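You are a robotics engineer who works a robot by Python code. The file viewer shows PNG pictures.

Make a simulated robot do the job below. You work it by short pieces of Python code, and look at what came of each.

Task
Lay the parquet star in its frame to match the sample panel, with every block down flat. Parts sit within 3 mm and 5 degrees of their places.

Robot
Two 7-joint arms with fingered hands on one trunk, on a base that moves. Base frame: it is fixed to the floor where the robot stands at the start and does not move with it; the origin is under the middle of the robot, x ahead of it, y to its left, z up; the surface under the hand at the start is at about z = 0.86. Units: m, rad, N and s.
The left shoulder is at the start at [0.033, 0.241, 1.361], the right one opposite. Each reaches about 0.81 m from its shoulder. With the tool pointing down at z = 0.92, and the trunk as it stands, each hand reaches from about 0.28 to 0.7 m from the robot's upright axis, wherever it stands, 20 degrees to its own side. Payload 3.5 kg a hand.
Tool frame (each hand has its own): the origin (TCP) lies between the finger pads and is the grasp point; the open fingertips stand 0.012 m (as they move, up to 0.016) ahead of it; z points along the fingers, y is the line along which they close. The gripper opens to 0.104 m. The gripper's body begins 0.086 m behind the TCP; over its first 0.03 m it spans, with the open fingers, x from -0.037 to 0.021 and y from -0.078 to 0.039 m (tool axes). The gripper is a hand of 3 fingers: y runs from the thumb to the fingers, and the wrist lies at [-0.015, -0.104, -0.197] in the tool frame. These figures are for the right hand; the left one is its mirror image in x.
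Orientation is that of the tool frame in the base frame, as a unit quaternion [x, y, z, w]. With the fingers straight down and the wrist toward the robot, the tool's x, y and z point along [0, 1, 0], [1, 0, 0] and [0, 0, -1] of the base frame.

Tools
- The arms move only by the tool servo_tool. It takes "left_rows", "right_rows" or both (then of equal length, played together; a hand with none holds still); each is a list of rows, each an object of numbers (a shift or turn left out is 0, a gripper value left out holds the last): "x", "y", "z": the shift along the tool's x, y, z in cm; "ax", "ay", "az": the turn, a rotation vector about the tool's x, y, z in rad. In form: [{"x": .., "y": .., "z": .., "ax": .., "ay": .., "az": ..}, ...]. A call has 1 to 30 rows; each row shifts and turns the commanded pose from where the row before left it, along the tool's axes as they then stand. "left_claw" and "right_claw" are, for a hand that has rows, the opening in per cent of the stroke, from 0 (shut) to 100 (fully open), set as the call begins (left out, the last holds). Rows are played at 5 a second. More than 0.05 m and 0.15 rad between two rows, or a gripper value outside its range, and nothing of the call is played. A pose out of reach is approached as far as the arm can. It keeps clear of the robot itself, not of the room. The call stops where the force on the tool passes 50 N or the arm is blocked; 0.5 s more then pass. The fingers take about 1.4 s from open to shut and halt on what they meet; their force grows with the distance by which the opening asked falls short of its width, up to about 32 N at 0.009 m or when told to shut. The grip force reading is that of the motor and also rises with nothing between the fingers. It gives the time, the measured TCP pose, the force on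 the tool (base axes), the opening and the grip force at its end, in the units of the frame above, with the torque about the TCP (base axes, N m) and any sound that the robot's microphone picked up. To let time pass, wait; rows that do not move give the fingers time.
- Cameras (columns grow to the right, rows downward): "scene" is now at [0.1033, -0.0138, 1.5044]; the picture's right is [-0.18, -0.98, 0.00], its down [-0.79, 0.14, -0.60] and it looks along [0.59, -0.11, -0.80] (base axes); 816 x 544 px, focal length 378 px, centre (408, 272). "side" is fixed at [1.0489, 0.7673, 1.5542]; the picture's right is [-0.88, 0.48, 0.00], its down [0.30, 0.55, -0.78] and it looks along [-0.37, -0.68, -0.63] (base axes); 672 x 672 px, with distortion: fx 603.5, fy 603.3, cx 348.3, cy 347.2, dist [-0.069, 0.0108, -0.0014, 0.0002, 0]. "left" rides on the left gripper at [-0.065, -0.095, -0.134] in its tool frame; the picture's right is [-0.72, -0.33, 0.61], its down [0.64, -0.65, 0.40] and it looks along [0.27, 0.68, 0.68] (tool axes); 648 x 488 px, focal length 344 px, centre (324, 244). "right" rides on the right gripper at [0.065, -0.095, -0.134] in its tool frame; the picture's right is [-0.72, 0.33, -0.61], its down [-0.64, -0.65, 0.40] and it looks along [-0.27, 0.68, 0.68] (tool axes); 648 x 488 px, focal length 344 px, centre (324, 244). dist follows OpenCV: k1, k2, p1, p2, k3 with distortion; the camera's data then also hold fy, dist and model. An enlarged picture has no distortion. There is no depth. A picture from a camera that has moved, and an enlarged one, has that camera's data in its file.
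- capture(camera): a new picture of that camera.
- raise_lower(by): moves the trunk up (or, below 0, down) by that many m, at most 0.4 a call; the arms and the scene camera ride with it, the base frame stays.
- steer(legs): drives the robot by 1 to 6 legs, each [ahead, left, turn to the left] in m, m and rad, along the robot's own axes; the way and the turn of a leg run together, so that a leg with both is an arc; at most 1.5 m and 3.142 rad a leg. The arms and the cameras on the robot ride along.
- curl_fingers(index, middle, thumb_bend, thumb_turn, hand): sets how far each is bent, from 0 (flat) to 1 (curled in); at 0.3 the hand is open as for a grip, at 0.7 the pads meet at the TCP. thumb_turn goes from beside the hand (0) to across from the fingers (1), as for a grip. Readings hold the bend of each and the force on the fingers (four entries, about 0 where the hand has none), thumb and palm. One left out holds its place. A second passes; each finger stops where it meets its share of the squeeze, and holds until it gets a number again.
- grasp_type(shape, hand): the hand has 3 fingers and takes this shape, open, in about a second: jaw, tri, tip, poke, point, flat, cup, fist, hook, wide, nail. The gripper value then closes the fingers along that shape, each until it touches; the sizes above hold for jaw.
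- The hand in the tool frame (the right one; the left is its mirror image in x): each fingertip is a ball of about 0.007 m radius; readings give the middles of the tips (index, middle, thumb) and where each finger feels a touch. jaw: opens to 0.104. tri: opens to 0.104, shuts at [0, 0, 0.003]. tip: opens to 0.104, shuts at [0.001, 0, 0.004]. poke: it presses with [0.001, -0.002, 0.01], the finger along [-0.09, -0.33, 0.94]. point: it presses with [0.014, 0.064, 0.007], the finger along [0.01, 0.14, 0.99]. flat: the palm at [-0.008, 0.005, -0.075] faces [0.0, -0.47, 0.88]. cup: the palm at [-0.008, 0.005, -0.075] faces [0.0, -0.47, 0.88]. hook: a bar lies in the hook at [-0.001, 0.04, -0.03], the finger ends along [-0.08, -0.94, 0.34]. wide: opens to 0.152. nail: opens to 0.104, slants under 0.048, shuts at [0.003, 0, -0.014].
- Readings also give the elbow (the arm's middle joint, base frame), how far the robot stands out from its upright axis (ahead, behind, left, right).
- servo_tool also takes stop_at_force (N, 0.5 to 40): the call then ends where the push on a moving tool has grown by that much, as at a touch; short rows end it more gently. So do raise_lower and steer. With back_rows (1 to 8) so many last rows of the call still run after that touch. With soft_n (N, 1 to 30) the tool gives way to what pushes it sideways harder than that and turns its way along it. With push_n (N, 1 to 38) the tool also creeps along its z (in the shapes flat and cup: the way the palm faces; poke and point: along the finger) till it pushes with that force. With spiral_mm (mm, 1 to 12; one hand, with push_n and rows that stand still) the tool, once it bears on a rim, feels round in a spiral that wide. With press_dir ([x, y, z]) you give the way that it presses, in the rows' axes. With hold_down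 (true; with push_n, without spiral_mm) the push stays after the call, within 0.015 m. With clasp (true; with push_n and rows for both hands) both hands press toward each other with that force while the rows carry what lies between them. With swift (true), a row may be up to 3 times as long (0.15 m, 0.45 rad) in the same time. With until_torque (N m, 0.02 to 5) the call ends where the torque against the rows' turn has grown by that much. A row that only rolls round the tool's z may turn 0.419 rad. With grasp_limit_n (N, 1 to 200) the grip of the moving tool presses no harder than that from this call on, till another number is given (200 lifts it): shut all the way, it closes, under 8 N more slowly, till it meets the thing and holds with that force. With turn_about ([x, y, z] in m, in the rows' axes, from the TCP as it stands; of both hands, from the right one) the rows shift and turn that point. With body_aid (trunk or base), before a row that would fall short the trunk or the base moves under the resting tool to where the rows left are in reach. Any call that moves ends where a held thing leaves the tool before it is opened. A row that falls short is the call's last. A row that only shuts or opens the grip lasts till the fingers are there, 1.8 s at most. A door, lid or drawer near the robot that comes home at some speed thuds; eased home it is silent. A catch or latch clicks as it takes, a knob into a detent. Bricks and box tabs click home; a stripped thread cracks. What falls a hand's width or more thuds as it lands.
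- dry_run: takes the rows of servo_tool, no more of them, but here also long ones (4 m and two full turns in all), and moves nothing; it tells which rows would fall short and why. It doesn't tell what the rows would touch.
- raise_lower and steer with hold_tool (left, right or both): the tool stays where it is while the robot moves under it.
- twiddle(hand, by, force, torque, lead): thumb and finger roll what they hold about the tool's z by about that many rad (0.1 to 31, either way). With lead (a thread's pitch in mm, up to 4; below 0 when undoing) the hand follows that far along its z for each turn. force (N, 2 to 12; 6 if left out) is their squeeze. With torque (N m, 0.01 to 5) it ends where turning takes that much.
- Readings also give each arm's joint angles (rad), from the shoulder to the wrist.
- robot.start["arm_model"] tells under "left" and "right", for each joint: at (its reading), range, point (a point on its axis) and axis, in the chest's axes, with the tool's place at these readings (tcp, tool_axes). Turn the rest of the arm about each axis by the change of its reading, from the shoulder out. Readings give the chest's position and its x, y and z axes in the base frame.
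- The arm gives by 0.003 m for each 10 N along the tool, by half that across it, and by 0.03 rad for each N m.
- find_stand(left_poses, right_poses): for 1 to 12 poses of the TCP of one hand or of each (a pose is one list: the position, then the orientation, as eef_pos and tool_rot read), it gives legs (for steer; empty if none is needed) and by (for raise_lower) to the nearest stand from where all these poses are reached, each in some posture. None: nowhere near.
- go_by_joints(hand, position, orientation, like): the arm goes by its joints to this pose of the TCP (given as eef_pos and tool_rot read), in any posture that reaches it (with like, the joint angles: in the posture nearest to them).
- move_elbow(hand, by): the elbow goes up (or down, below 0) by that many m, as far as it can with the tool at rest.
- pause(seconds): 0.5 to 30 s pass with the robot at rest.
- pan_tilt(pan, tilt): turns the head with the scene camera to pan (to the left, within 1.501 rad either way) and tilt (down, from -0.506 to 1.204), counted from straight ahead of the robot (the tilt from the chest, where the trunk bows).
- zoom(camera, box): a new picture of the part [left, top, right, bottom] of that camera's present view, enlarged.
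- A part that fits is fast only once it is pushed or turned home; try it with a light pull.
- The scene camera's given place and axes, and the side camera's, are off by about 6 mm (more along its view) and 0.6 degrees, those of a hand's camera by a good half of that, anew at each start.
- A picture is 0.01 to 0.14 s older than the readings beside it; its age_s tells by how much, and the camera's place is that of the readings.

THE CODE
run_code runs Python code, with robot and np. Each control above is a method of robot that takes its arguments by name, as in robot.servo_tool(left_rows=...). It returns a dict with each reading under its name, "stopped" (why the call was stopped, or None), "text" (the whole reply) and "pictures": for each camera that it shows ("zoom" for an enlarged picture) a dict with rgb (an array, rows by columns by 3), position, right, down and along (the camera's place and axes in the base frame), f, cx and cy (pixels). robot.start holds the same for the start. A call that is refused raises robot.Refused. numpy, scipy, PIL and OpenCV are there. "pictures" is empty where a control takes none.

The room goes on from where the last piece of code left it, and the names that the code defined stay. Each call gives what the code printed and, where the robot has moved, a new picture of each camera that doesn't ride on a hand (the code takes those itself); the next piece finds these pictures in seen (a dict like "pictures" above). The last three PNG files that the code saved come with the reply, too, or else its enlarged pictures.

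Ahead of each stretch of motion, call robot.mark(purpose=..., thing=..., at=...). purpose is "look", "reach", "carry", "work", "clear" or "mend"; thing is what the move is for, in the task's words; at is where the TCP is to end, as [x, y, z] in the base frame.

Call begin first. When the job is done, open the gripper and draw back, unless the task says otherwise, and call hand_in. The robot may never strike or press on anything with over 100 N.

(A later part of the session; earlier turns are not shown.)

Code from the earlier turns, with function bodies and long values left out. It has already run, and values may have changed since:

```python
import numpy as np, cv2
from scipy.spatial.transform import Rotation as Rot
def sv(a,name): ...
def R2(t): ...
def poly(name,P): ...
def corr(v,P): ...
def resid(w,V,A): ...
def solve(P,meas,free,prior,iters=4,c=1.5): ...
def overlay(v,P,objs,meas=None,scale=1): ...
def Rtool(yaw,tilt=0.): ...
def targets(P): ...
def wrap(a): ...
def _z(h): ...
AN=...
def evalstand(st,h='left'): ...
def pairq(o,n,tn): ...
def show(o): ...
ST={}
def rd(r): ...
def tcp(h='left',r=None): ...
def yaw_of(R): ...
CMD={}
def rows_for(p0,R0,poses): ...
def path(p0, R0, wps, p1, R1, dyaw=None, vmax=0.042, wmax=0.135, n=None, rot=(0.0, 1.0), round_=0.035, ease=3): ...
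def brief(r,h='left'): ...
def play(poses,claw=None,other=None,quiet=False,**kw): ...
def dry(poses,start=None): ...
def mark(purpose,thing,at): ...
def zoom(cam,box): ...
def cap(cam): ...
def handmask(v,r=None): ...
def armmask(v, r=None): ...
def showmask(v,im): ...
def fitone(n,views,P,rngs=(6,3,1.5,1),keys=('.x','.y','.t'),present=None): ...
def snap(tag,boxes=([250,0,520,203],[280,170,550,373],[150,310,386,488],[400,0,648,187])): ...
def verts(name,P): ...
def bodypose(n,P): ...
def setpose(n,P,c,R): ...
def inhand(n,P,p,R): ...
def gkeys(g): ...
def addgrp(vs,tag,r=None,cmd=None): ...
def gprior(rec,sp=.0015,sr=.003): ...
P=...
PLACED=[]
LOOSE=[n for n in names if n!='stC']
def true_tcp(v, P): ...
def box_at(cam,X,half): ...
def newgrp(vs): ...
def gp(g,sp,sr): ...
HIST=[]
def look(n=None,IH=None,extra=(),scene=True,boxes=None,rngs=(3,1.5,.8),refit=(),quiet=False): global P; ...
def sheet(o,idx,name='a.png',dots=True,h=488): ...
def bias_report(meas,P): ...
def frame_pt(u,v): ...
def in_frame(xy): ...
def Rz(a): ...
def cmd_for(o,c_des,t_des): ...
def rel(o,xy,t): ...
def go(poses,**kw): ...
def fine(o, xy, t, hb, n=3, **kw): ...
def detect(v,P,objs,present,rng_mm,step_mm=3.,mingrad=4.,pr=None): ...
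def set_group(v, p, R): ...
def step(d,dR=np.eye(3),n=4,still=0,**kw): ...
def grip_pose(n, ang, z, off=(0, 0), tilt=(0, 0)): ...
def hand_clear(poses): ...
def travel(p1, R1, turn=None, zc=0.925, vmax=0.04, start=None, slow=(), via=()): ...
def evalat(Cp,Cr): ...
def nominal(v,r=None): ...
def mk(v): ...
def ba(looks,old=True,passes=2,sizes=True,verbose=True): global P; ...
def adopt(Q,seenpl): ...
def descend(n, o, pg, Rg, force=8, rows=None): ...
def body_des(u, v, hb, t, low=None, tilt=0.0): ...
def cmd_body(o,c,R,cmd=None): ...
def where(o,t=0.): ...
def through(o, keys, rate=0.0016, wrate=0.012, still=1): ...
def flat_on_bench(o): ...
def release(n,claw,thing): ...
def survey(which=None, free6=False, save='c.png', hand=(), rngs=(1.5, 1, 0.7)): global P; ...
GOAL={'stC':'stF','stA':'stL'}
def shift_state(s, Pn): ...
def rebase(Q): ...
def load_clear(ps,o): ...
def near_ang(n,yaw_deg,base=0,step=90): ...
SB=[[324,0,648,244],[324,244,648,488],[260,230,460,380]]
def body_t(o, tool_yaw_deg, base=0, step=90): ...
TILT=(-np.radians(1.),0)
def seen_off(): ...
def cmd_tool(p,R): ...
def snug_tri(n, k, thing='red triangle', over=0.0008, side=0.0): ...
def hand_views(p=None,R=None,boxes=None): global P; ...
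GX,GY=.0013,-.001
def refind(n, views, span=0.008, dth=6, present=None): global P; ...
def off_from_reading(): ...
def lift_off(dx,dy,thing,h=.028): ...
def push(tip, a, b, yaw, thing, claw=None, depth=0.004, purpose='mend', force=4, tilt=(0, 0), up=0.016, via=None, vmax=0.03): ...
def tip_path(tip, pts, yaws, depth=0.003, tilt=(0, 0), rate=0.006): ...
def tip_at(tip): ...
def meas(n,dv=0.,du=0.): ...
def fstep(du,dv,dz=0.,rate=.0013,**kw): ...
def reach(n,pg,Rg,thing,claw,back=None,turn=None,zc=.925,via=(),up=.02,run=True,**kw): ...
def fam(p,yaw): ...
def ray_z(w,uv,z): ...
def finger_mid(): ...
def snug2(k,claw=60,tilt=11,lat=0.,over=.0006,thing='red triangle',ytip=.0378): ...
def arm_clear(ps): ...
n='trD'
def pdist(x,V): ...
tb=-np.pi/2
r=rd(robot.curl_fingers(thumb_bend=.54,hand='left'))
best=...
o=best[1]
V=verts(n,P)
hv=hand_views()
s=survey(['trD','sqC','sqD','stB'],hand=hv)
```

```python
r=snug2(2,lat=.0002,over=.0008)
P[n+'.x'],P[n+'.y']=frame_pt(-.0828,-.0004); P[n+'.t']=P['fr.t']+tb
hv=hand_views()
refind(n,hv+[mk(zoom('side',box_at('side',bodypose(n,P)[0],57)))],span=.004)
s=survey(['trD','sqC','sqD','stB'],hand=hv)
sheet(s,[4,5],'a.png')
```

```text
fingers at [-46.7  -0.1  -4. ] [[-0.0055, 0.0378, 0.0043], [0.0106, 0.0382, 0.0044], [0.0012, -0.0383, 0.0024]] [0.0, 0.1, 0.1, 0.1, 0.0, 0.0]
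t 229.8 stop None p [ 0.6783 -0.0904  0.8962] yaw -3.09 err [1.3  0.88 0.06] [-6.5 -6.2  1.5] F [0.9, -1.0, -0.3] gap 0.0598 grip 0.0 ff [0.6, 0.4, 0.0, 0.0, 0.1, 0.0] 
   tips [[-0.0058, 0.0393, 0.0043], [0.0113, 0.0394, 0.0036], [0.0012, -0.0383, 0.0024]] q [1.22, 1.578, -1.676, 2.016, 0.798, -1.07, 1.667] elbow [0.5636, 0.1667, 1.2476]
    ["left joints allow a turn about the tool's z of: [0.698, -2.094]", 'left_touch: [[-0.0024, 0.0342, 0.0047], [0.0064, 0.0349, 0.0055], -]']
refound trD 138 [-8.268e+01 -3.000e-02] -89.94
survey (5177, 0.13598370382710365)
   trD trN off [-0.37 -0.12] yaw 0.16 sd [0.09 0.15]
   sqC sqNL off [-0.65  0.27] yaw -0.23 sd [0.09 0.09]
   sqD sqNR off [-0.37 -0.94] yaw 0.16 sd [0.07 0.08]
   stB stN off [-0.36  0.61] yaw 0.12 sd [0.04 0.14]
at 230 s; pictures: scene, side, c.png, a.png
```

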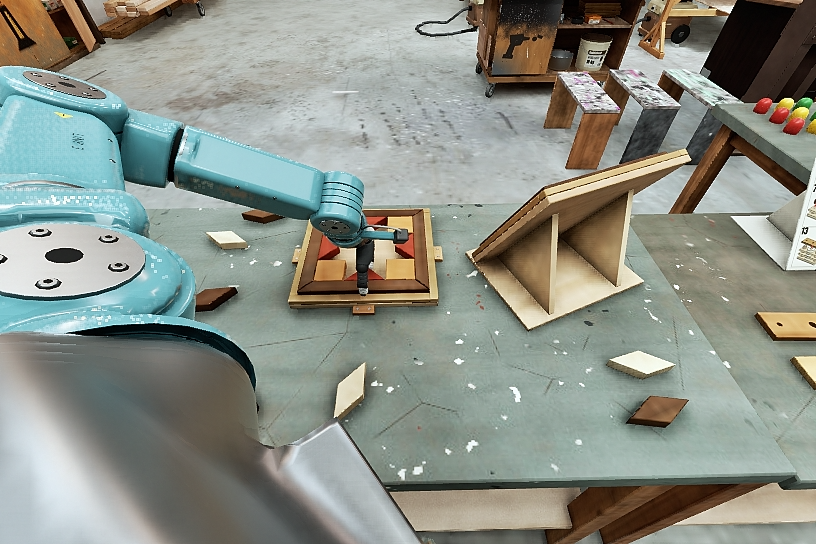

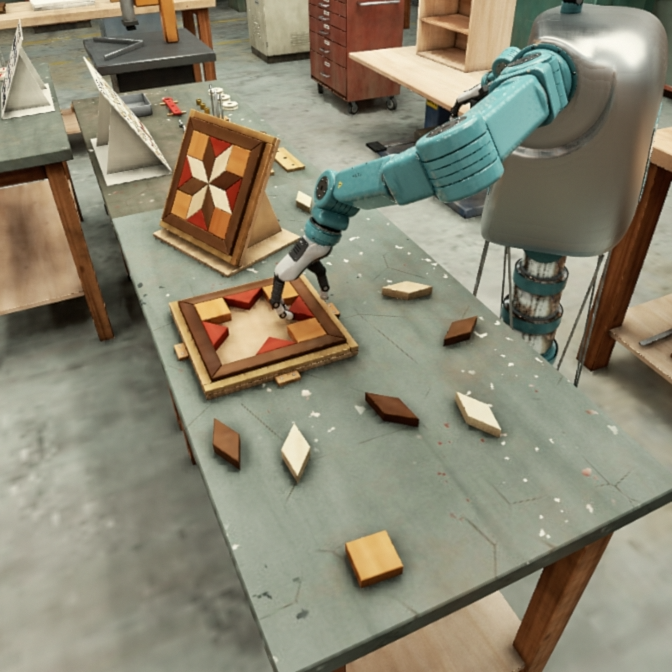

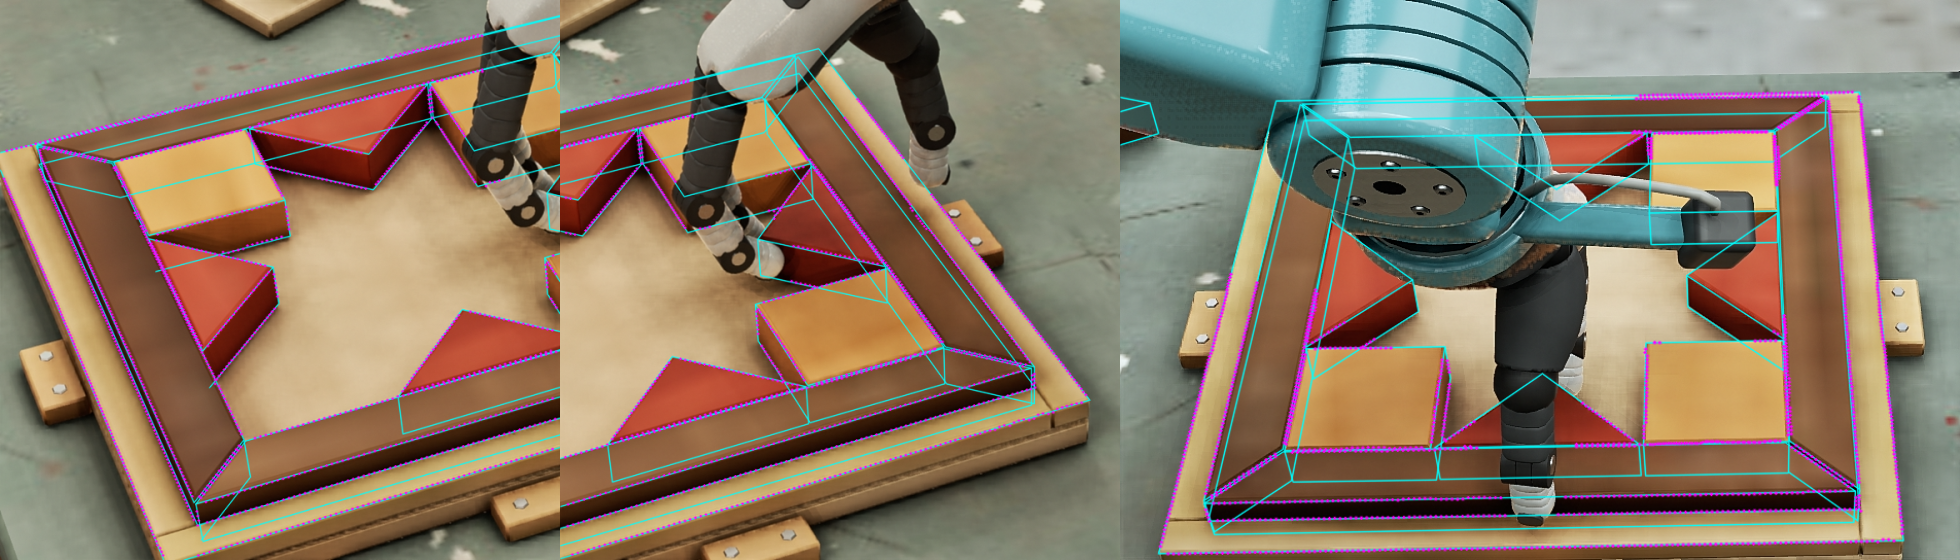

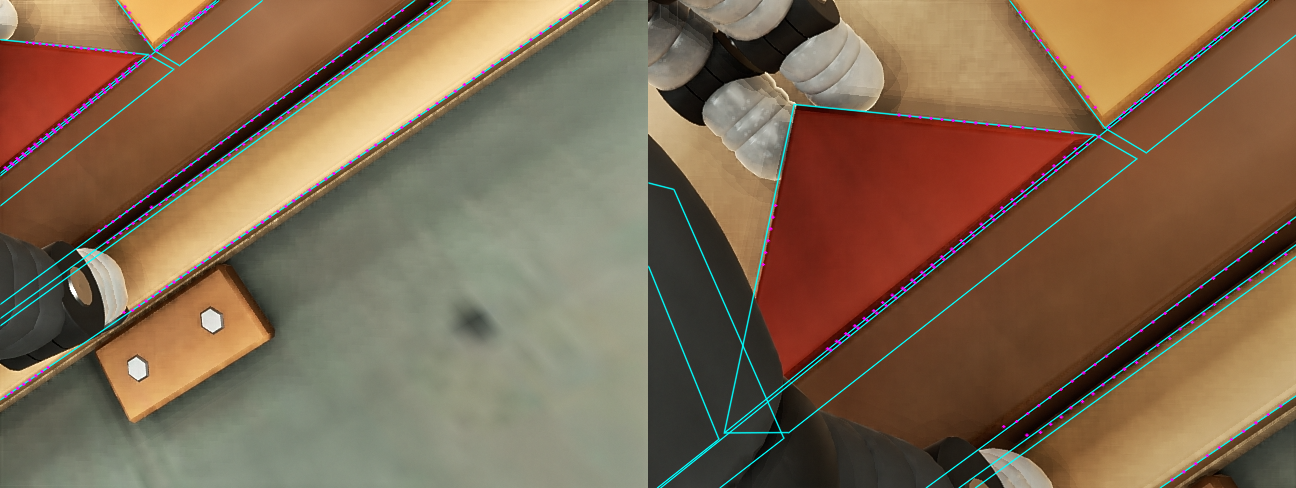

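```python
ST['moved']=None
s=survey(hand=hv,save=None)
z=zoom('side',[150,105,290,245]); sv(z['rgb'],'a.png')
T=targets(P)
src='''
def fpoly(n,Q=None):
    V=verts(n,Q or P); return np.array([in_frame(x) for x in V[:len(V)//2]])
def dia_poly(c,t):
    a=P['a_di']; l=a*np.cos(np.pi/8); s=a*np.sin(np.pi/8)
    return np.array(c)+np.array([[l,0],[0,s],[-l,0],[0,-s]])@R2(t).T
def sep(A,B):
    # gap between two convex outlines (below 0: overlap) and its direction from A to B
    best=(-9,None)
    for X,Y,sg in((A,B,1),(B,A,-1)):
        cx=X.mean(0)
        for i in range(len(X)):
            e=X[(i+1)%len(X)]-X[i]; nn=np.array([e[1],-e[0]])/np.linalg.norm(e)
            if nn@(X[i]-cx)<0: nn=-nn
            d=((Y-X[i])@nn).min()
            if d>best[0]: best=(d,nn*sg)
    return best
def gaps(A,skip=(),lim=.008):
    out={}
    for q in PLACED:
        if q in skip or q[:2]=='st': continue
        d,nn=sep(A,fpoly(q))
        if d<lim: out[GOAL[q]]=(round(float(d)*1000,2),int(round(np.degrees(np.arctan2(nn[1],nn[0])))))
    return out
def slot(g):
    x,y,t=targets(P)[g]; return in_frame([x,y]),wrap(t-P['fr.t'])
'''
open('lib27.py','w').write(src); exec(src)
print(np.round(poly('dkD',P) if False else fpoly('dkD')-fpoly('dkD').mean(0),4),np.degrees(P['dkD.t']-P['fr.t']))
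for g in['ltF','dkF','ltL','dkL','ltN','dkN','ltR','dkR']:
    c,t=slot(g); G=gaps(dia_poly(c,t),lim=.003); print(g,np.round(c*1000,1),round(np.degrees(t),1),G)
for q in LOOSE: print(q,round(P[q+'.x'],3),round(P[q+'.y'],3),round(np.degrees(P[q+'.t']),1))
r=ST['r']; Cp=np.array(r['chest position']); Cr=np.array(r['chest axes']).T
E=evalat(Cp,Cr); show({k:v for k,v in E.items() if k.strip('>')[:2] in('dk','lt') or k in('sqA','>sqFL')})
```

```text
survey (5187, 0.12697952134174748)
   stC stF off [0.48 0.1 ] yaw 0.11 sd [0.06 0.25]
   stA stL off [0.35 0.58] yaw 0.03 sd [0.18 0.05]
   stD stR off [ 0.23 -0.57] yaw 0.02 sd [0.16 0.05]
   stB stN off [-0.37  0.61] yaw 0.12 sd [0.04 0.14]
   sqC sqNL off [-0.64  0.28] yaw -0.25 sd [0.09 0.09]
   trB trL off [-0.61  0.8 ] yaw 0.32 sd [0.14 0.1 ]
   trA trF off [0.69 0.53] yaw 0.20 sd [0.13 0.18]
   sqD sqNR off [-0.37 -0.98] yaw 0.14 sd [0.07 0.08]
   sqB sqFR off [ 0.32 -0.64] yaw 0.01 sd [0.1  0.09]
   trC trR off [ 0.28 -0.68] yaw -0.03 sd [0.12 0.07]
   trD trN off [-0.36 -0.15] yaw 0.15 sd [0.08 0.16]
[[ 0.0128 -0.0495]
 [ 0.0205  0.0053]
 [-0.0128  0.0495]
 [-0.0205 -0.0053]] -75.54710666336578
ltF [ 47.8 -19.8] -22.5 {'trF': (1.36, 45), 'sqFR': (1.12, -90)}
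dkF [47.8 19.8] 22.5 {'trF': (0.55, -45)}
ltL [19.8 47.8] 67.5 {'trL': (1.45, 135)}
dkL [-19.8  47.8] 112.5 {'sqNL': (1.0, 180), 'trL': (0.49, 45)}
ltN [-47.8  19.8] 157.5 {'sqNL': (0.64, 90), 'trN': (0.87, -135)}
dkN [-47.8 -19.8] -157.5 {'sqNR': (1.39, -90), 'trN': (0.61, 135)}
ltR [-19.8 -47.8] -112.5 {'sqNR': (0.78, -180), 'trR': (1.22, -45)}
dkR [ 19.8 -47.8] -67.5 {'sqFR': (0.8, 0), 'trR': (0.83, -135)}
sqA 0.826 0.419 -98.2
dkA 0.923 0.148 -88.7
ltA 0.839 0.213 -112.2
dkB 0.669 0.204 -64.9
ltB 0.556 0.278 -84.4
dkC 0.45 0.092 -163.9
ltC 0.465 -0.067 -26.3
ltD 0.476 -0.53 -99.2
dkD 0.4 -0.518 -78.7
sqA -98:-1.0 -8:-1.0 81:-1.0 171:-1.0 | dkA -21:-1.0 23:0.7 -156:-1.0 158:-1.0 | ltA -44:-1.0 0:2.9 -179:-1.0 135:-1.0 | dkB 2:3.0 47:2.6 -132:1.3 -177:0.3 | ltB -16:2.2 28:1.7 -151:1.5 163:1.5 | dkC -96:1.6 -51:0.7 128:0.8 83:-0.2 | ltC 41:0.2 86:1.2 -93:0.6 -138:1.6 | ltD -31:2.8 13:-1.0 -166:-1.0 148:-1.0 | dkD -11:1.8 33:-1.0 -146:1.2 168:-1.0 | >dkF 86:0.9 131:-1.0 -48:4.4 -93:0.6 | >ltF 41:3.1 86:0.2 -93:0.7 -138:-1.0 | >sqFL -3:5.2 86:0.6 176:-1.0 -93:-1.0 | >dkL 176:-1.0 -138:0.5 41:2.8 -3:3.2 | >ltL 131:-1.0 176:-1.0 -3:4.0 -48:4.7 | >dkN -93:5.0 -48:3.5 131:0.2 86:1.4 | >ltN -138:1.9 -93:4.3 86:1.6 41:2.4 | >dkR -3:4.3 41:2.8 -138:-1.0 176:-1.0 | >ltR -48:4.1 -3:3.5 176:-1.0 131:-1.0 |
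at 230 s; pictures: a.png
```

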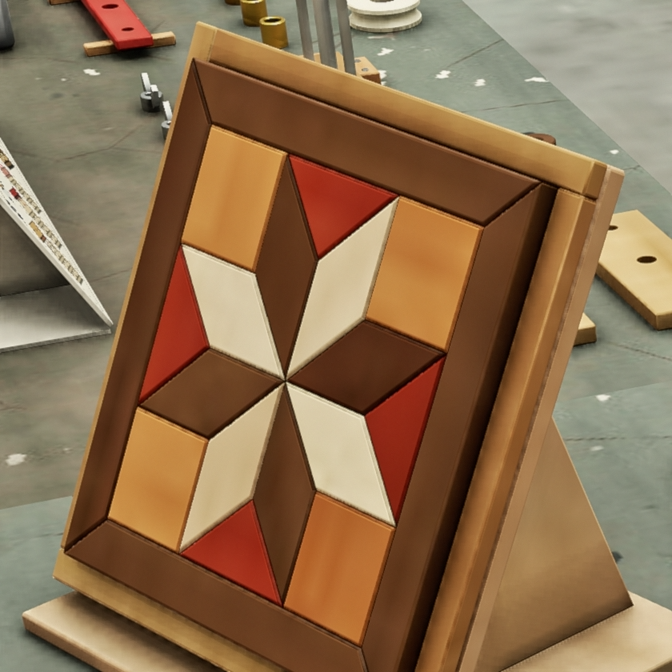

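```python
src='''
def dia_grip(n,yaw_deg,z=.8747):
    a=min(AN['dk'],key=lambda a:abs(wrap(P[n+'.t']+np.radians(a-yaw_deg)))); R=Rtool(P[n+'.t']+np.radians(a))@Rot.from_rotvec([TILT[0],0,0]).as_matrix()
    gx=.0054 if abs(a%180-67.5)<1 else -.0018
    return np.array([P[n+'.x'],P[n+'.y'],z])-R@np.array([gx,GY,.0035]),R
def descend2(n,o,pg,Rg,force=8,tolx=.0013):
    pp,RR=o['p'],o['R']; p0,R0=CMD['left']; d=pg-pp+[0,0,-.0004]; w=Rot.from_matrix(Rg@RR.T).as_rotvec()
    ps=[(p0+d*[sx,sx,sz],Rot.from_rotvec(w*sx).as_matrix()@R0) for sz,sx in((.12,.4),(.35,.8),(.6,1),(.8,1),(.92,1),(.98,1),(1,1))]
    if np.abs(d[:2]).max()>.006: print('too far off',d); return None
    r=go(ps,quiet=True)
    for it in range(2):
        if r is None: return None
        if r['stopped'] or max(r['left_finger forces'])>1.5: brief(r); return None
        o2=look(None,scene=False,boxes=SB,quiet=True); e=Rg.T@(o2['p']-pg); print('at grip pose, off in tool axes',np.round(e*1000,1),'by reading',np.round(Rg.T@(tcp()[0]-pg)*1000,1))
        if it==1 or (abs(e[0])<tolx and abs(e[1])<.002 and -.0009<e[2]<.0012): break
        r=step(-(Rg@e)*.9,n=2,quiet=True)
    r=play([CMD['left']],claw=0,grasp_limit_n=force,quiet=True)
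    if r['left_grasp_force']<force*.65: r=play([CMD['left']]*2,quiet=True)
    brief(r); return r
'''
open('lib28.py','w').write(src); exec(src)
n='ltD'; pg,Rg=dia_grip(n,-31); print(pg,np.degrees(yaw_of(Rg)))
via=[(.58,-.16,.93),(.47,-.30,.93),(.455,-.45,.928)]
ps=reach(n,pg,Rg,'light diamond',52,via=via,back=(.005,0),run=False,r1=.12)
print([round(float(hand_clear([x])),3) for x in ps]); print(arm_clear(ps)); print([int(np.degrees(yaw_of(R))) for p,R in ps])
```

```text
[ 0.4739517  -0.53536782  0.87821692] -31.725100619225092
rows 21 panel 0.038
every row is in reach
left fingertips at the last pose, as now bent (base frame): [[0.507, -0.561, 0.898], [0.516, -0.546, 0.898], [0.444, -0.514, 0.897]]
[0.155, 0.154, 0.154, 0.15, 0.145, 0.141, 0.134, 0.113, 0.093, 0.075, 0.061, 0.038, 0.056, 0.075, 0.092, 0.1, 0.105, 0.105, 0.104, 0.103, 0.103]
['x', (157, 2.5), (157, 2.4), 'x', (147, 1.6), (144, 1.1), (139, 0.9), (119, 0.9), (100, 0.9), (85, 1.1), (73, 1.3), (50, 1.8), (68, 2.4), (85, 2.7), (90, 3.0), (74, 3.2), (80, 3.2), (82, 2.9), (82, 2.9), (81, 2.8), (81, 2.8)]
[-3, -3, -3, -3, -5, -8, -10, -13, -16, -19, -22, -25, -28, -30, -31, -31, -31, -31, -31, -31, -31]
at 230 s; pictures: scene, side
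```

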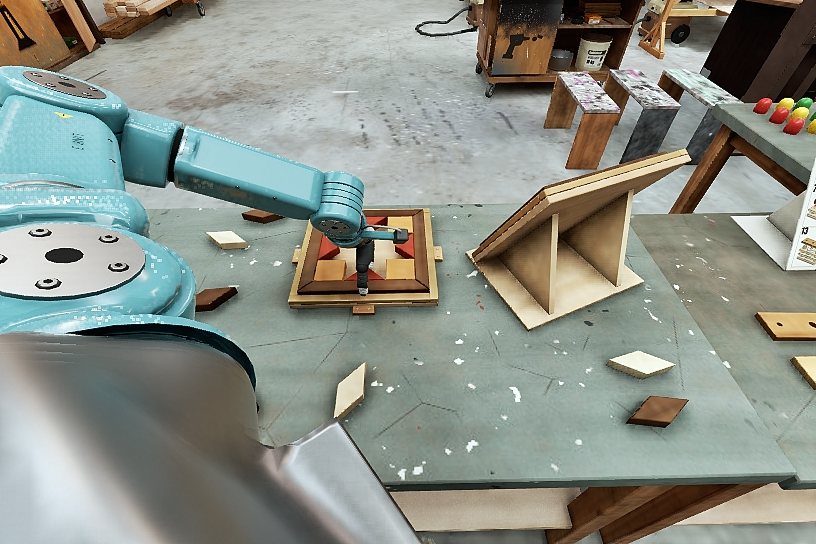

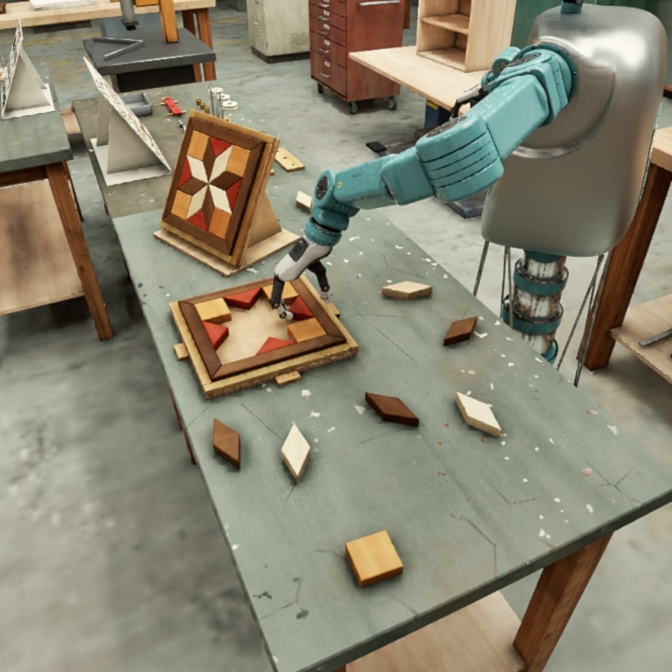

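```python
o=reach(n,pg,Rg,'light diamond',None,via=via,back=(.005,0),r1=.12)
pg,Rg=dia_grip(n,-31)
print('thumb to dkD',pdist(pg+Rg@np.array([0,-.039,.003]),verts('dkD',P)))
r=descend2(n,o,pg,Rg)
if r:
    LOOSE.remove(n); GOAL[n]='ltR'
    o=look(n,scene=False,boxes=SB,rngs=(4,3,1.5,.8),tie=None)
    V=verts(n,P); print(np.round((V[4:,2]-P['z0'])*1000,1),np.round(Rot.from_matrix(o['IH'][1]).as_euler('xyz',degrees=True),1))
sheet(o,[0,1,2,3],'a.png',h=400)
```

```text
rows 21 panel 0.038
t 234.3 stop None p [ 0.4745 -0.536   0.9013] yaw -31.43 err [ 0.55 -0.63  3.08] [-5.2 -4.6  5.1] F [-0.3, -0.7, 0.5] gap 0.0596 grip 0.1 ff [0.0, 0.1, 0.1, 0.0, 0.0, 0.0] 
   tips [[-0.0058, 0.0375, 0.0029], [0.0112, 0.0372, 0.0039], [0.0012, -0.0383, 0.0024]] q [1.332, 0.164, -1.62, 1.171, 0.621, -1.333, 1.621] elbow [0.482, -0.2069, 1.1623]
    ["left joints allow a turn about the tool's z of: [1.047, -0.698]"]
fit (370, 0.20916668769159655) tcp seen [ 0.4754 -0.5366  0.9006] seen-read [ 0.9 -0.6 -0.7] seen-cmd [ 1.43 -1.26  2.36] [-4.9 -3.   5.3] sd [1.9  1.89 1.83 0.43 0.37 0.47]
piece moved by [ 0.08 -0.3  -0.04]
thumb to dkD 0.020303728423350664
at grip pose, off in tool axes [ 1.1 -0.2 -0.3] by reading [ 2.7 -0.9 -0.3]
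t 237.4 stop None p [ 0.4749 -0.5328  0.8786] yaw -32.10 err [2.3  1.6  3.14] [-11.   -5.9  -0.6] F [-0.7, 0.4, 0.3] gap 0.0365 grip 8.3 ff [2.1, 1.5, 0.0, 0.0, 3.6, 0.0] 
   tips [[-0.0059, 0.0236, 0.0048], [0.0107, 0.0242, 0.0034], [0.0, -0.0275, 0.0036]] q [1.292, 0.154, -1.63, 1.136, 0.588, -1.29, 1.627] elbow [0.475, -0.2078, 1.1526]
    ["left joints allow a turn about the tool's z of: [1.047, -0.698]", 'left_touch: [[-0.0056, 0.0187, 0.0039], [0.0109, 0.0175, 0.0045], [-0.0003, -0.0207, 0.0028]]']
fit (462, 0.2061452370011353) tcp seen [ 0.4745 -0.5345  0.8791] seen-read [-0.4 -1.7  0.5] seen-cmd [ 1.93 -0.08  3.64] [-11.   -4.3   0.2] sd [1.93 1.91 1.88 0.41 0.34 0.63]
  held [ 0.4761 -0.5305  0.8692] yaw -99.34 tilt -0.79 -1.71 in hand [ 4.28 -1.03  9.89] sd [0.17 0.25 0.17 3.64 3.61 6.03] {'left': (175, 0.19), 'side': (126, 0.26), 'scene': (1, 0.0)}
[ 0.7  0.9 -0.2 -0.4] [-179.2   -0.2  157.3]
at 237 s; pictures: scene, side, a.png
```

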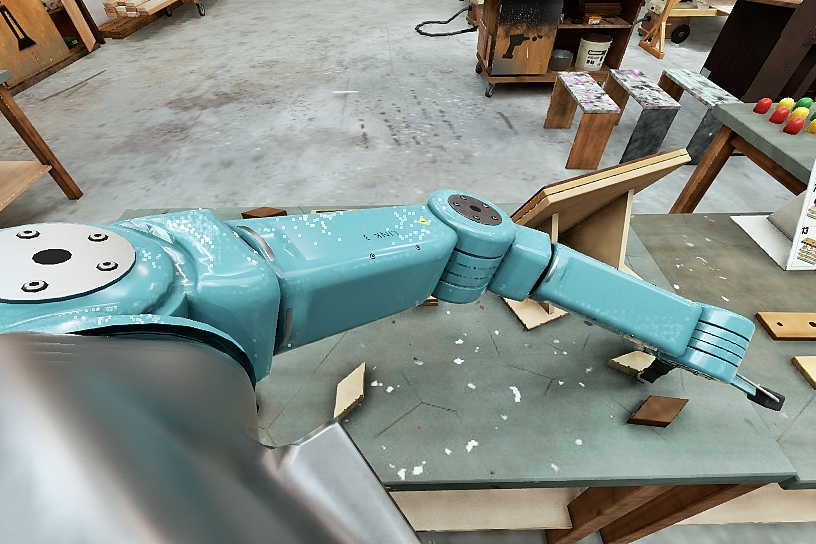

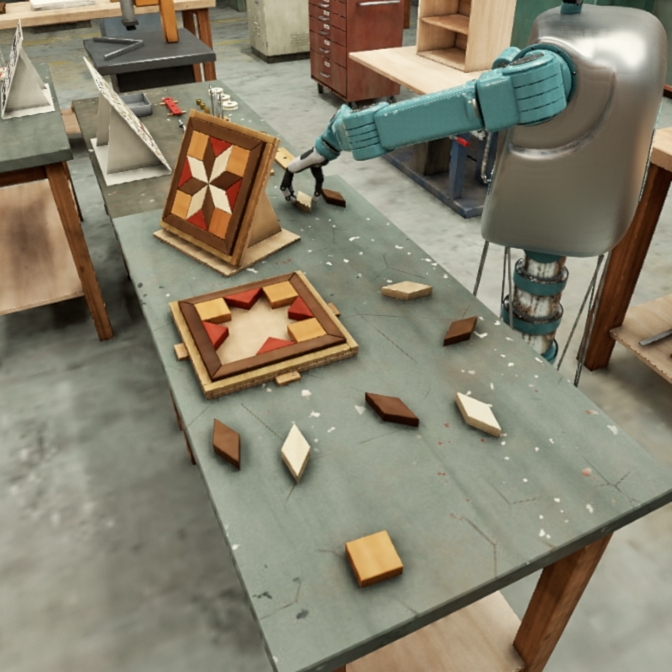

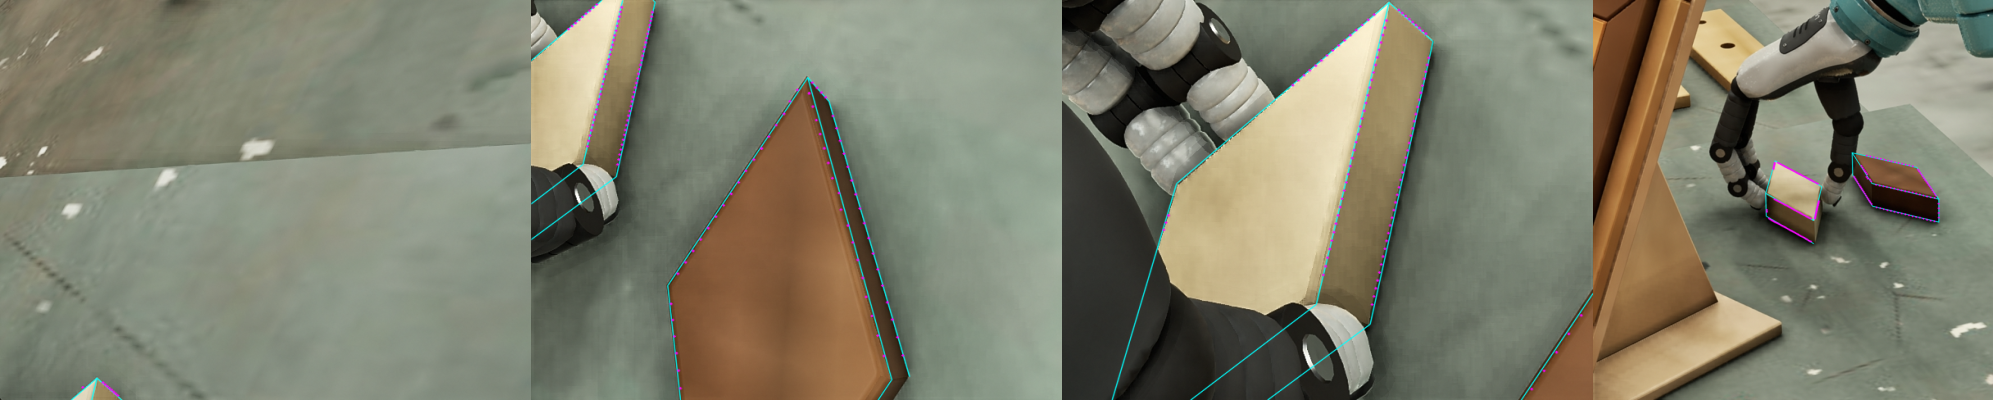

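```python
src='''
def dia_t(o,g,yaw_deg):
    c,t=slot(g); return body_t(o,yaw_deg,base=np.degrees(t),step=180)
def dia_at(g,rad=0.,lat=0.):
    c,t=slot(g); e=c/np.linalg.norm(c); return c+e*rad+np.array([-e[1],e[0]])*lat
def dwhere(o,g,tb):
    n=o['n']; c,t=slot(g); e=c/np.linalg.norm(c); V=verts(n,P); B=np.array([in_frame(x) for x in V[4:]]); d=B.mean(0)-c
    print('  off u,v',np.round(d*1000,2),'rad %.2f lat %.2f'%(d@e*1000,(e[0]*d[1]-e[1]*d[0])*1000),'yaw %.2f'%np.degrees(wrap(P[n+'.t']-P['fr.t']-tb)),
      'bottom (out,side,in,side)',np.round(np.roll(V[4:,2]-P['z0']-P['hf'],-int(np.argmax(B@e)))*1000,1),'tips over tops %.1f'%((o['p'][2]-.0133-P['z0']-P['hf']-P['h'])*1000),'gaps',gaps(B,skip=[n]))
'''
open('lib29.py','w').write(src); exec(src)
g='ltR'; tb=dia_t(o,g,-48); print(np.degrees(tb))
c,R=body_des(*dia_at(g,-.002),.0215,tb); p1,R1=cmd_body(o,c,R); print(p1,np.degrees(yaw_of(R1)))
mark('carry','light diamond',p1+[0,0,-.005])
r=step([0,0,.012],n=2)
o=look(n,prev=o,scene=False,boxes=SB,tie=.001); print(np.round(Rot.from_matrix(o['IH'][1]).as_euler('xyz',degrees=True),1))
```

```text
-112.50000000000003
[ 0.74737254 -0.14128253  0.90866357] -48.34939999997369
t 238.3 stop None p [ 0.4767 -0.5349  0.8921] yaw -32.10 err [ 4.1  -0.5   4.64] [-11.   -5.9  -0.6] F [-0.4, 0.8, 0.0] gap 0.035 grip 8.1 ff [4.5, 3.0, 0.0, 0.0, 7.4, 0.0] 
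   tips [[-0.006, 0.023, 0.0035], [0.0107, 0.0242, 0.0034], [0.0, -0.0261, 0.0028]] q [1.325, 0.164, -1.642, 1.159, 0.62, -1.304, 1.628] elbow [0.4784, -0.2088, 1.1601]
    ["left joints allow a turn about the tool's z of: [1.047, -0.698]", 'left_touch: [[-0.006, 0.0187, 0.0042], [0.0119, 0.0184, 0.0036], [-0.0002, -0.0208, 0.0031]]']
fit (463, 0.18680947379952334) tcp seen [ 0.4761 -0.5357  0.8912] seen-read [-0.6 -0.8 -0.9] seen-cmd [ 3.55 -1.29  3.78] [-11.2  -4.8   0.5] sd [1.94 1.91 1.89 0.44 0.37 0.59]
  held [ 0.4772 -0.5317  0.8815] yaw -98.92 tilt -0.65 -1.48 in hand [ 3.96 -1.43  9.67] sd [0.19 0.28 0.17 3.94 3.65 5.95] {'left': (174, 0.16), 'side': (120, 0.27), 'scene': (1, 0.0)}
[-179.5   -0.3  156.9]
at 238 s; pictures: scene, side, 961_zoom.png, 962_zoom.png, 963_zoom.png
```

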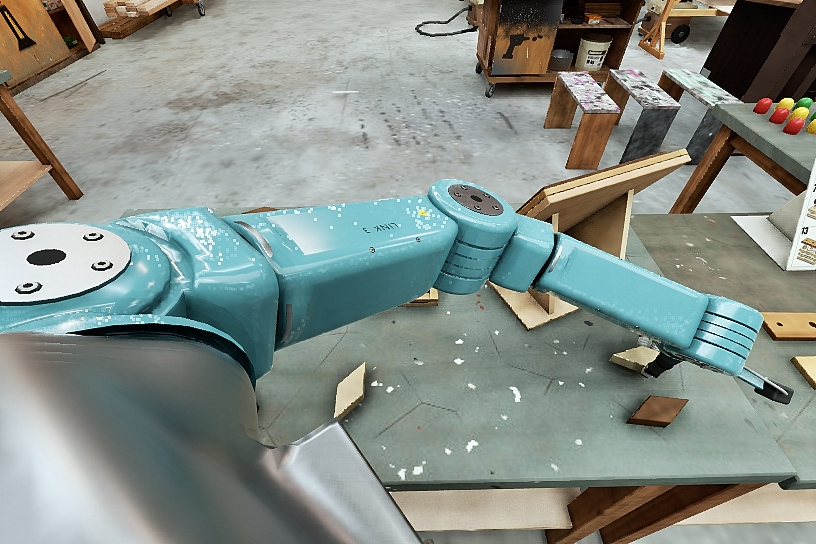

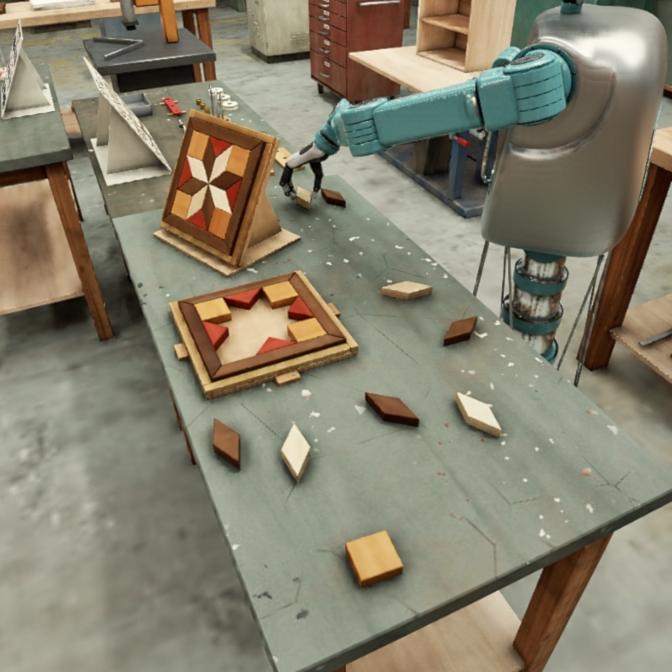

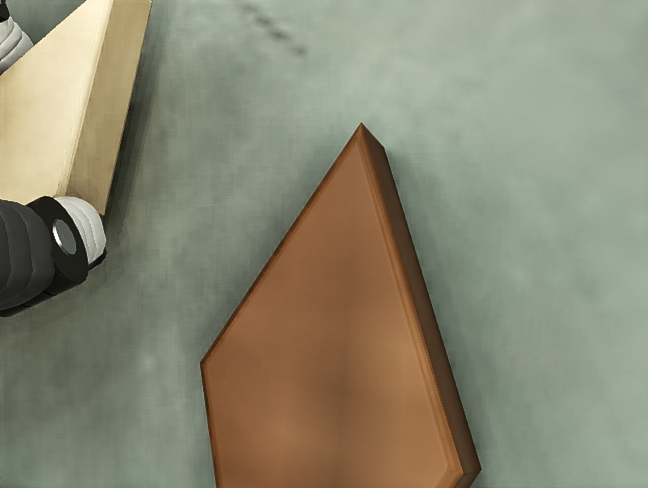

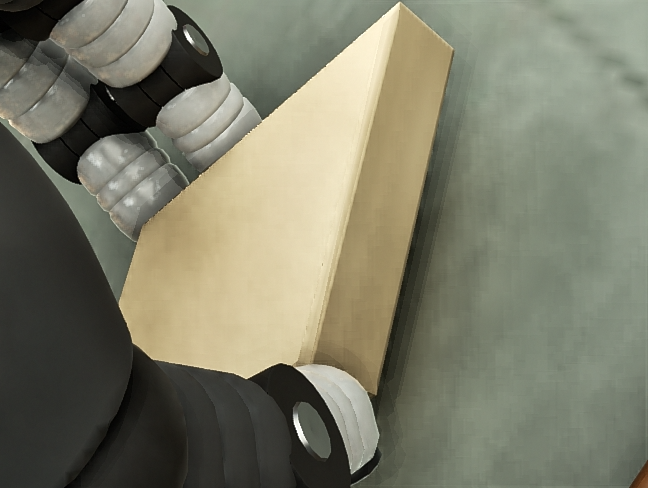

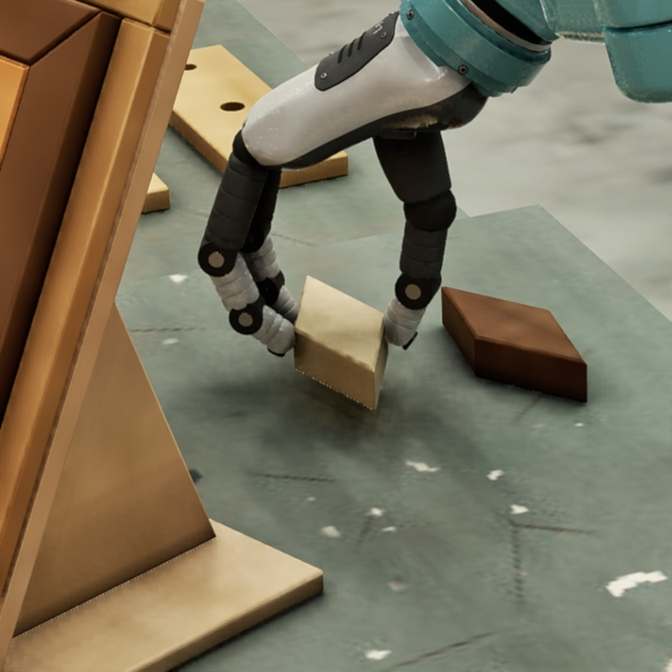

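```python
c,R=body_des(*dia_at(g,-.002),.0215,tb); p1,R1=cmd_body(o,c,R); p1=p1+(o['p']-o['cmd'][0])-np.array([.001,.0003,.002])
R1=Rot.from_rotvec(Rot.from_matrix(o['R']@o['cmd'][1].T).as_rotvec()*.7).as_matrix()@R1
via=[(.455,-.44,.925),(.47,-.30,.93),(.61,-.175,.928)]
ps=travel(p1,R1,zc=.922,via=via,r0=.2,r1=.03); cl=[round(float(hand_clear([x])),3) for x in ps]; print(len(ps),cl,arm_clear(ps))
if min(cl)>.03:
    r=go(ps)
    o=look(n,IH=o['IH'],boxes=SB,rngs=(3,1.5,.8),tie=.001); dwhere(o,g,tb)
    sheet(o,[1,2,3,4],'a.png',h=400)
```

```text
20 [0.104, 0.106, 0.1, 0.093, 0.08, 0.064, 0.048, 0.052, 0.061, 0.072, 0.085, 0.098, 0.11, 0.107, 0.104, 0.1, 0.098, 0.098, 0.098, 0.098] [(81, 2.9), (83, 3.1), (70, 3.2), (86, 3.1), (90, 2.8), (74, 2.5), (57, 1.8), (70, 1.1), (79, 0.9), (86, 0.8), (99, 0.8), (113, 1.0), 'x', (123, 1.9), (120, 2.6), (117, 3.3), (115, 3.9), (114, 4.0), (114, 4.1), (114, 4.1)]
t 242.7 stop None p [ 0.7525 -0.1423  0.9107] yaw -48.53 err [ 3.76 -0.61  0.61] [-7.2 -7.7  4. ] F [0.0, -1.1, -1.3] gap 0.0349 grip 8.5 ff [4.1, 3.1, 0.0, 0.0, 7.3, 0.1] 
   tips [[-0.006, 0.023, 0.0035], [0.0107, 0.0242, 0.0034], [0.0009, -0.0263, 0.003]] q [1.248, 1.538, -1.667, 1.695, 1.093, -0.475, 0.599] elbow [0.5664, 0.1602, 1.2421]
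    ["left joints allow a turn about the tool's z of: [0.0, -2.967]", 'left_touch: [[-0.006, 0.0173, 0.004], [0.0112, 0.0179, 0.0037], [-0.0001, -0.0212, 0.0037]]']
fit (2733, 0.1361648746006683) tcp seen [ 0.7513 -0.1428  0.911 ] seen-read [-1.2 -0.5  0.3] seen-cmd [ 2.53 -1.11  0.95] [-8.6 -8.3  5.1] sd [1.36 1.67 1.15 0.3  0.3  0.19]
  held [ 0.7533 -0.1388  0.9018] yaw -116.47 tilt 0.89 -0.77 in hand [ 4.25 -1.67  9.18] sd [0.08 0.13 0.13 2.37 3.81 4.97] {'left': (173, 0.09), 'side': (152, 0.08), 'scene': (93, 0.12)}
  off u,v [2.61 1.02] rad -1.94 lat 2.02 yaw -0.86 bottom (out,side,in,side) [19.9 21.  22.  20.8] tips over tops 7.9 gaps {'sqNR': (2.7, -180), 'trR': (0.05, -46)}
at 243 s; pictures: scene, side
```

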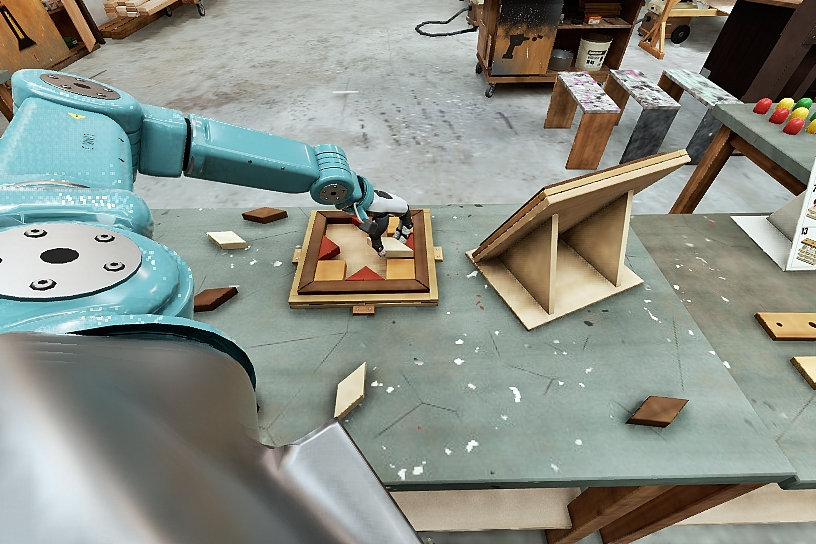

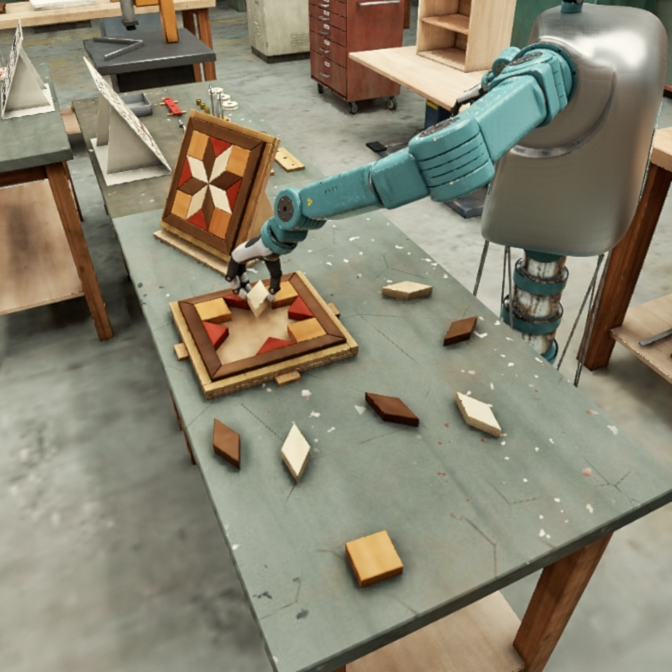

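```python
def sizefit(o,n):
    Q={**P,**o['state']}; ks=[n+k for k in('.x','.y','.t','.dz','.a','.b')] if n==o['n'] else [n+k for k in('.x','.y','.t')]
    g_=o['views'][0]['grp']; pri=gp(g_,.002,.002)
    for rng in(1.2,.8):
        m=[x for v in o['views'] for x in detect(v,Q,o['pres'],o['pres'],rng,step_mm=1.5) if x[1]==n or x[1][:2] not in('dk','lt')]
        Q,sd,st=solve(Q,m,ks+gkeys(g_)+['a_di'],pri,iters=4)
    print(n,st,'a_di %.2f +- %.2f'%(Q['a_di']*1000,sd['a_di']*1000))
print(P['a_di'])
sizefit(o,'ltD'); sizefit(HIST[-2],'ltD'); sizefit(HIST[-3],'ltD'); sizefit(HIST[-2],'dkD'); sizefit(HIST[-5],'ltD')
sheet(o,[1,2,3],'a.png',h=600)
```

```text
0.05530464112910631
ltD (5020, 0.13963971655345683) a_di 55.57 +- 0.29
ltD (295, 0.09590966413497823) a_di 55.96 +- 0.40
ltD (299, 0.12828512105520362) a_di 56.25 +- 0.41
dkD (343, 0.12602561116425015) a_di 55.28 +- 0.22
ltD (428, 0.14861243670264368) a_di 55.82 +- 0.25
at 243 s; pictures: none, as the robot has not moved
```

```python
keys=[body_des(*dia_at(g,-.0018,.0002),.0196,tb),body_des(*dia_at(g,-.001,.0002),.0145,tb)]
ps=through(o,keys,rate=.0012); print(len(ps))
r=go(ps,stop_at_force=4)
o=look(n,prev=o,boxes=SB,tie=.0005); dwhere(o,g,tb)
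sheet(o,[1,2,3,4],'b.png',h=400)
```

```text
9
t 244.7 stop None p [ 0.7485 -0.141   0.9063] yaw -47.91 err [1.5  0.5  2.56] [ 1.  -6.8 -0.1] F [-0.2, 0.3, -0.4] gap 0.0325 grip 8.2 ff [4.3, 3.2, 0.1, 0.0, 7.3, 0.0] 
   tips [[-0.006, 0.023, 0.0035], [0.0107, 0.0242, 0.0034], [-0.0005, -0.0259, 0.0036]] q [1.234, 1.534, -1.674, 1.686, 1.101, -0.454, 0.606] elbow [0.5677, 0.1558, 1.2438]
    ["left joints allow a turn about the tool's z of: [0.0, -2.967]", 'left_touch: [[-0.0061, 0.0183, 0.0039], [0.0112, 0.0177, 0.0042], [0.0001, -0.0214, 0.0029]]']
fit (2708, 0.1423802506241157) tcp seen [ 0.7489 -0.1413  0.9053] seen-read [ 0.4 -0.3 -1. ] seen-cmd [1.93 0.23 1.6 ] [-0.2 -8.7 -0.5] sd [1.35 1.64 1.11 0.29 0.28 0.18]
  held [ 0.751  -0.1376  0.8951] yaw -115.12 tilt 0.00 -0.33 in hand [ 4.22 -1.38 10.2 ] sd [0.08 0.13 0.13 2.3  3.94 5.2 ] {'left': (103, 0.06), 'side': (165, 0.1), 'scene': (68, 0.15)}
  off u,v [0.13 1.98] rad -1.88 lat -0.63 yaw 0.50 bottom (out,side,in,side) [14.  14.3 14.3 14.1] tips over tops 2.2 gaps {'sqNR': (1.0, -179), 'trR': (2.11, -45)}
at 245 s; pictures: scene, side
```

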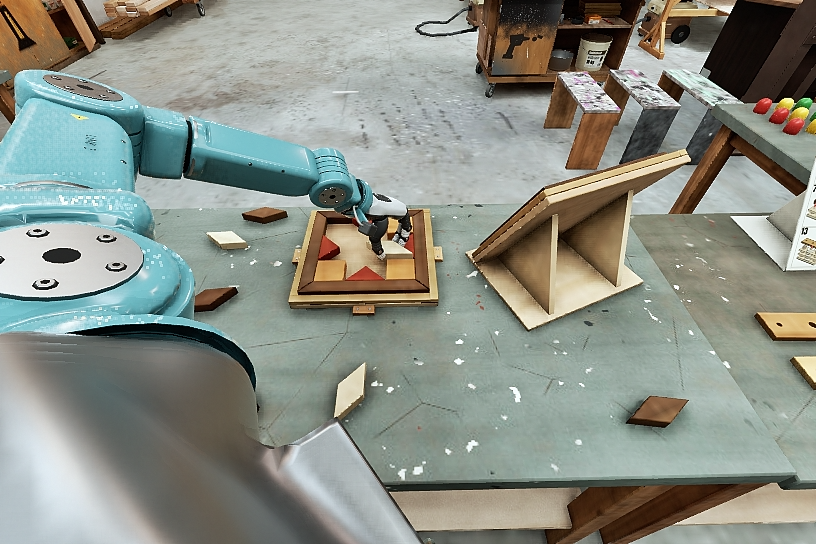

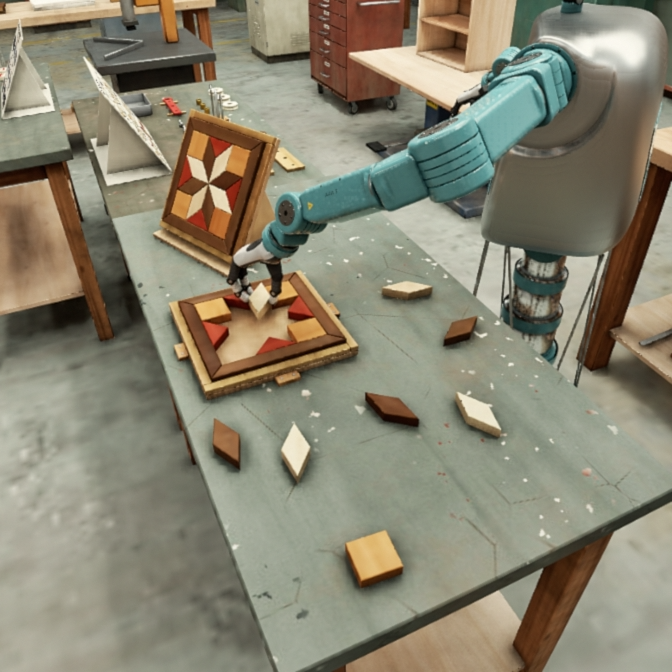

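```python
src='''
def sheet(o,idx,name='a.png',dots=True,h=488):
    ims=[overlay(o['views'][i],P,o['pres'],o['m'] if dots else None,1) for i in idx]
    h=int(min(h,1990/sum(i.shape[1]/i.shape[0] for i in ims)))
    sv(np.hstack([cv2.resize(i,(int(i.shape[1]*h/i.shape[0]),h),interpolation=cv2.INTER_AREA) for i in ims]),name)
'''
open('lib30.py','w').write(src); exec(src)
keys=[body_des(*dia_at(g,.0019,.0002),.0136,tb)]
ps=through(o,keys,rate=.001); print(len(ps))
r=go(ps,stop_at_force=4)
o=look(n,prev=o,boxes=SB,tie=.0005); dwhere(o,g,tb)
sheet(o,[2,3,4],'b.png',h=600)
```

```text
5
t 245.9 stop None p [ 0.7482 -0.143   0.9049] yaw -48.17 err [2.01 2.25 1.72] [-5.2 -2.   4.2] F [0.9, 1.4, 0.6] gap 0.0323 grip 7.7 ff [4.2, 2.8, 0.0, 0.0, 7.9, 0.1] 
   tips [[-0.006, 0.023, 0.0035], [0.0105, 0.0236, 0.0037], [-0.001, -0.027, 0.0041]] q [1.234, 1.527, -1.672, 1.679, 1.124, -0.45, 0.593] elbow [0.5687, 0.1553, 1.2422]
    ["left joints allow a turn about the tool's z of: [0.0, -2.967]", 'left_touch: [[-0.0057, 0.0193, 0.0034], [0.0109, 0.0176, 0.0043], [-0.0001, -0.0207, 0.0029]]']
fit (2622, 0.1486177610618168) tcp seen [ 0.7484 -0.1437  0.9052] seen-read [ 0.2 -0.7  0.3] seen-cmd [2.2  1.57 2.01] [-6.8 -3.2  6.6] sd [1.4  1.68 1.15 0.29 0.29 0.18]
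  held [ 0.75   -0.14    0.8948] yaw -114.03 tilt -0.16 0.28 in hand [ 3.97 -1.6  10.31] sd [0.08 0.14 0.13 2.29 3.91 5.14] {'left': (107, 0.13), 'side': (164, 0.12), 'scene': (70, 0.13)}
  off u,v [-0.8  -0.59] rad 0.85 lat -0.51 yaw 1.59 bottom (out,side,in,side) [14.1 13.8 13.6 13.9] tips over tops 2.0 gaps {'sqNR': (-0.1, -180), 'trR': (0.07, -43)}
at 246 s; pictures: scene, side, b.png
```

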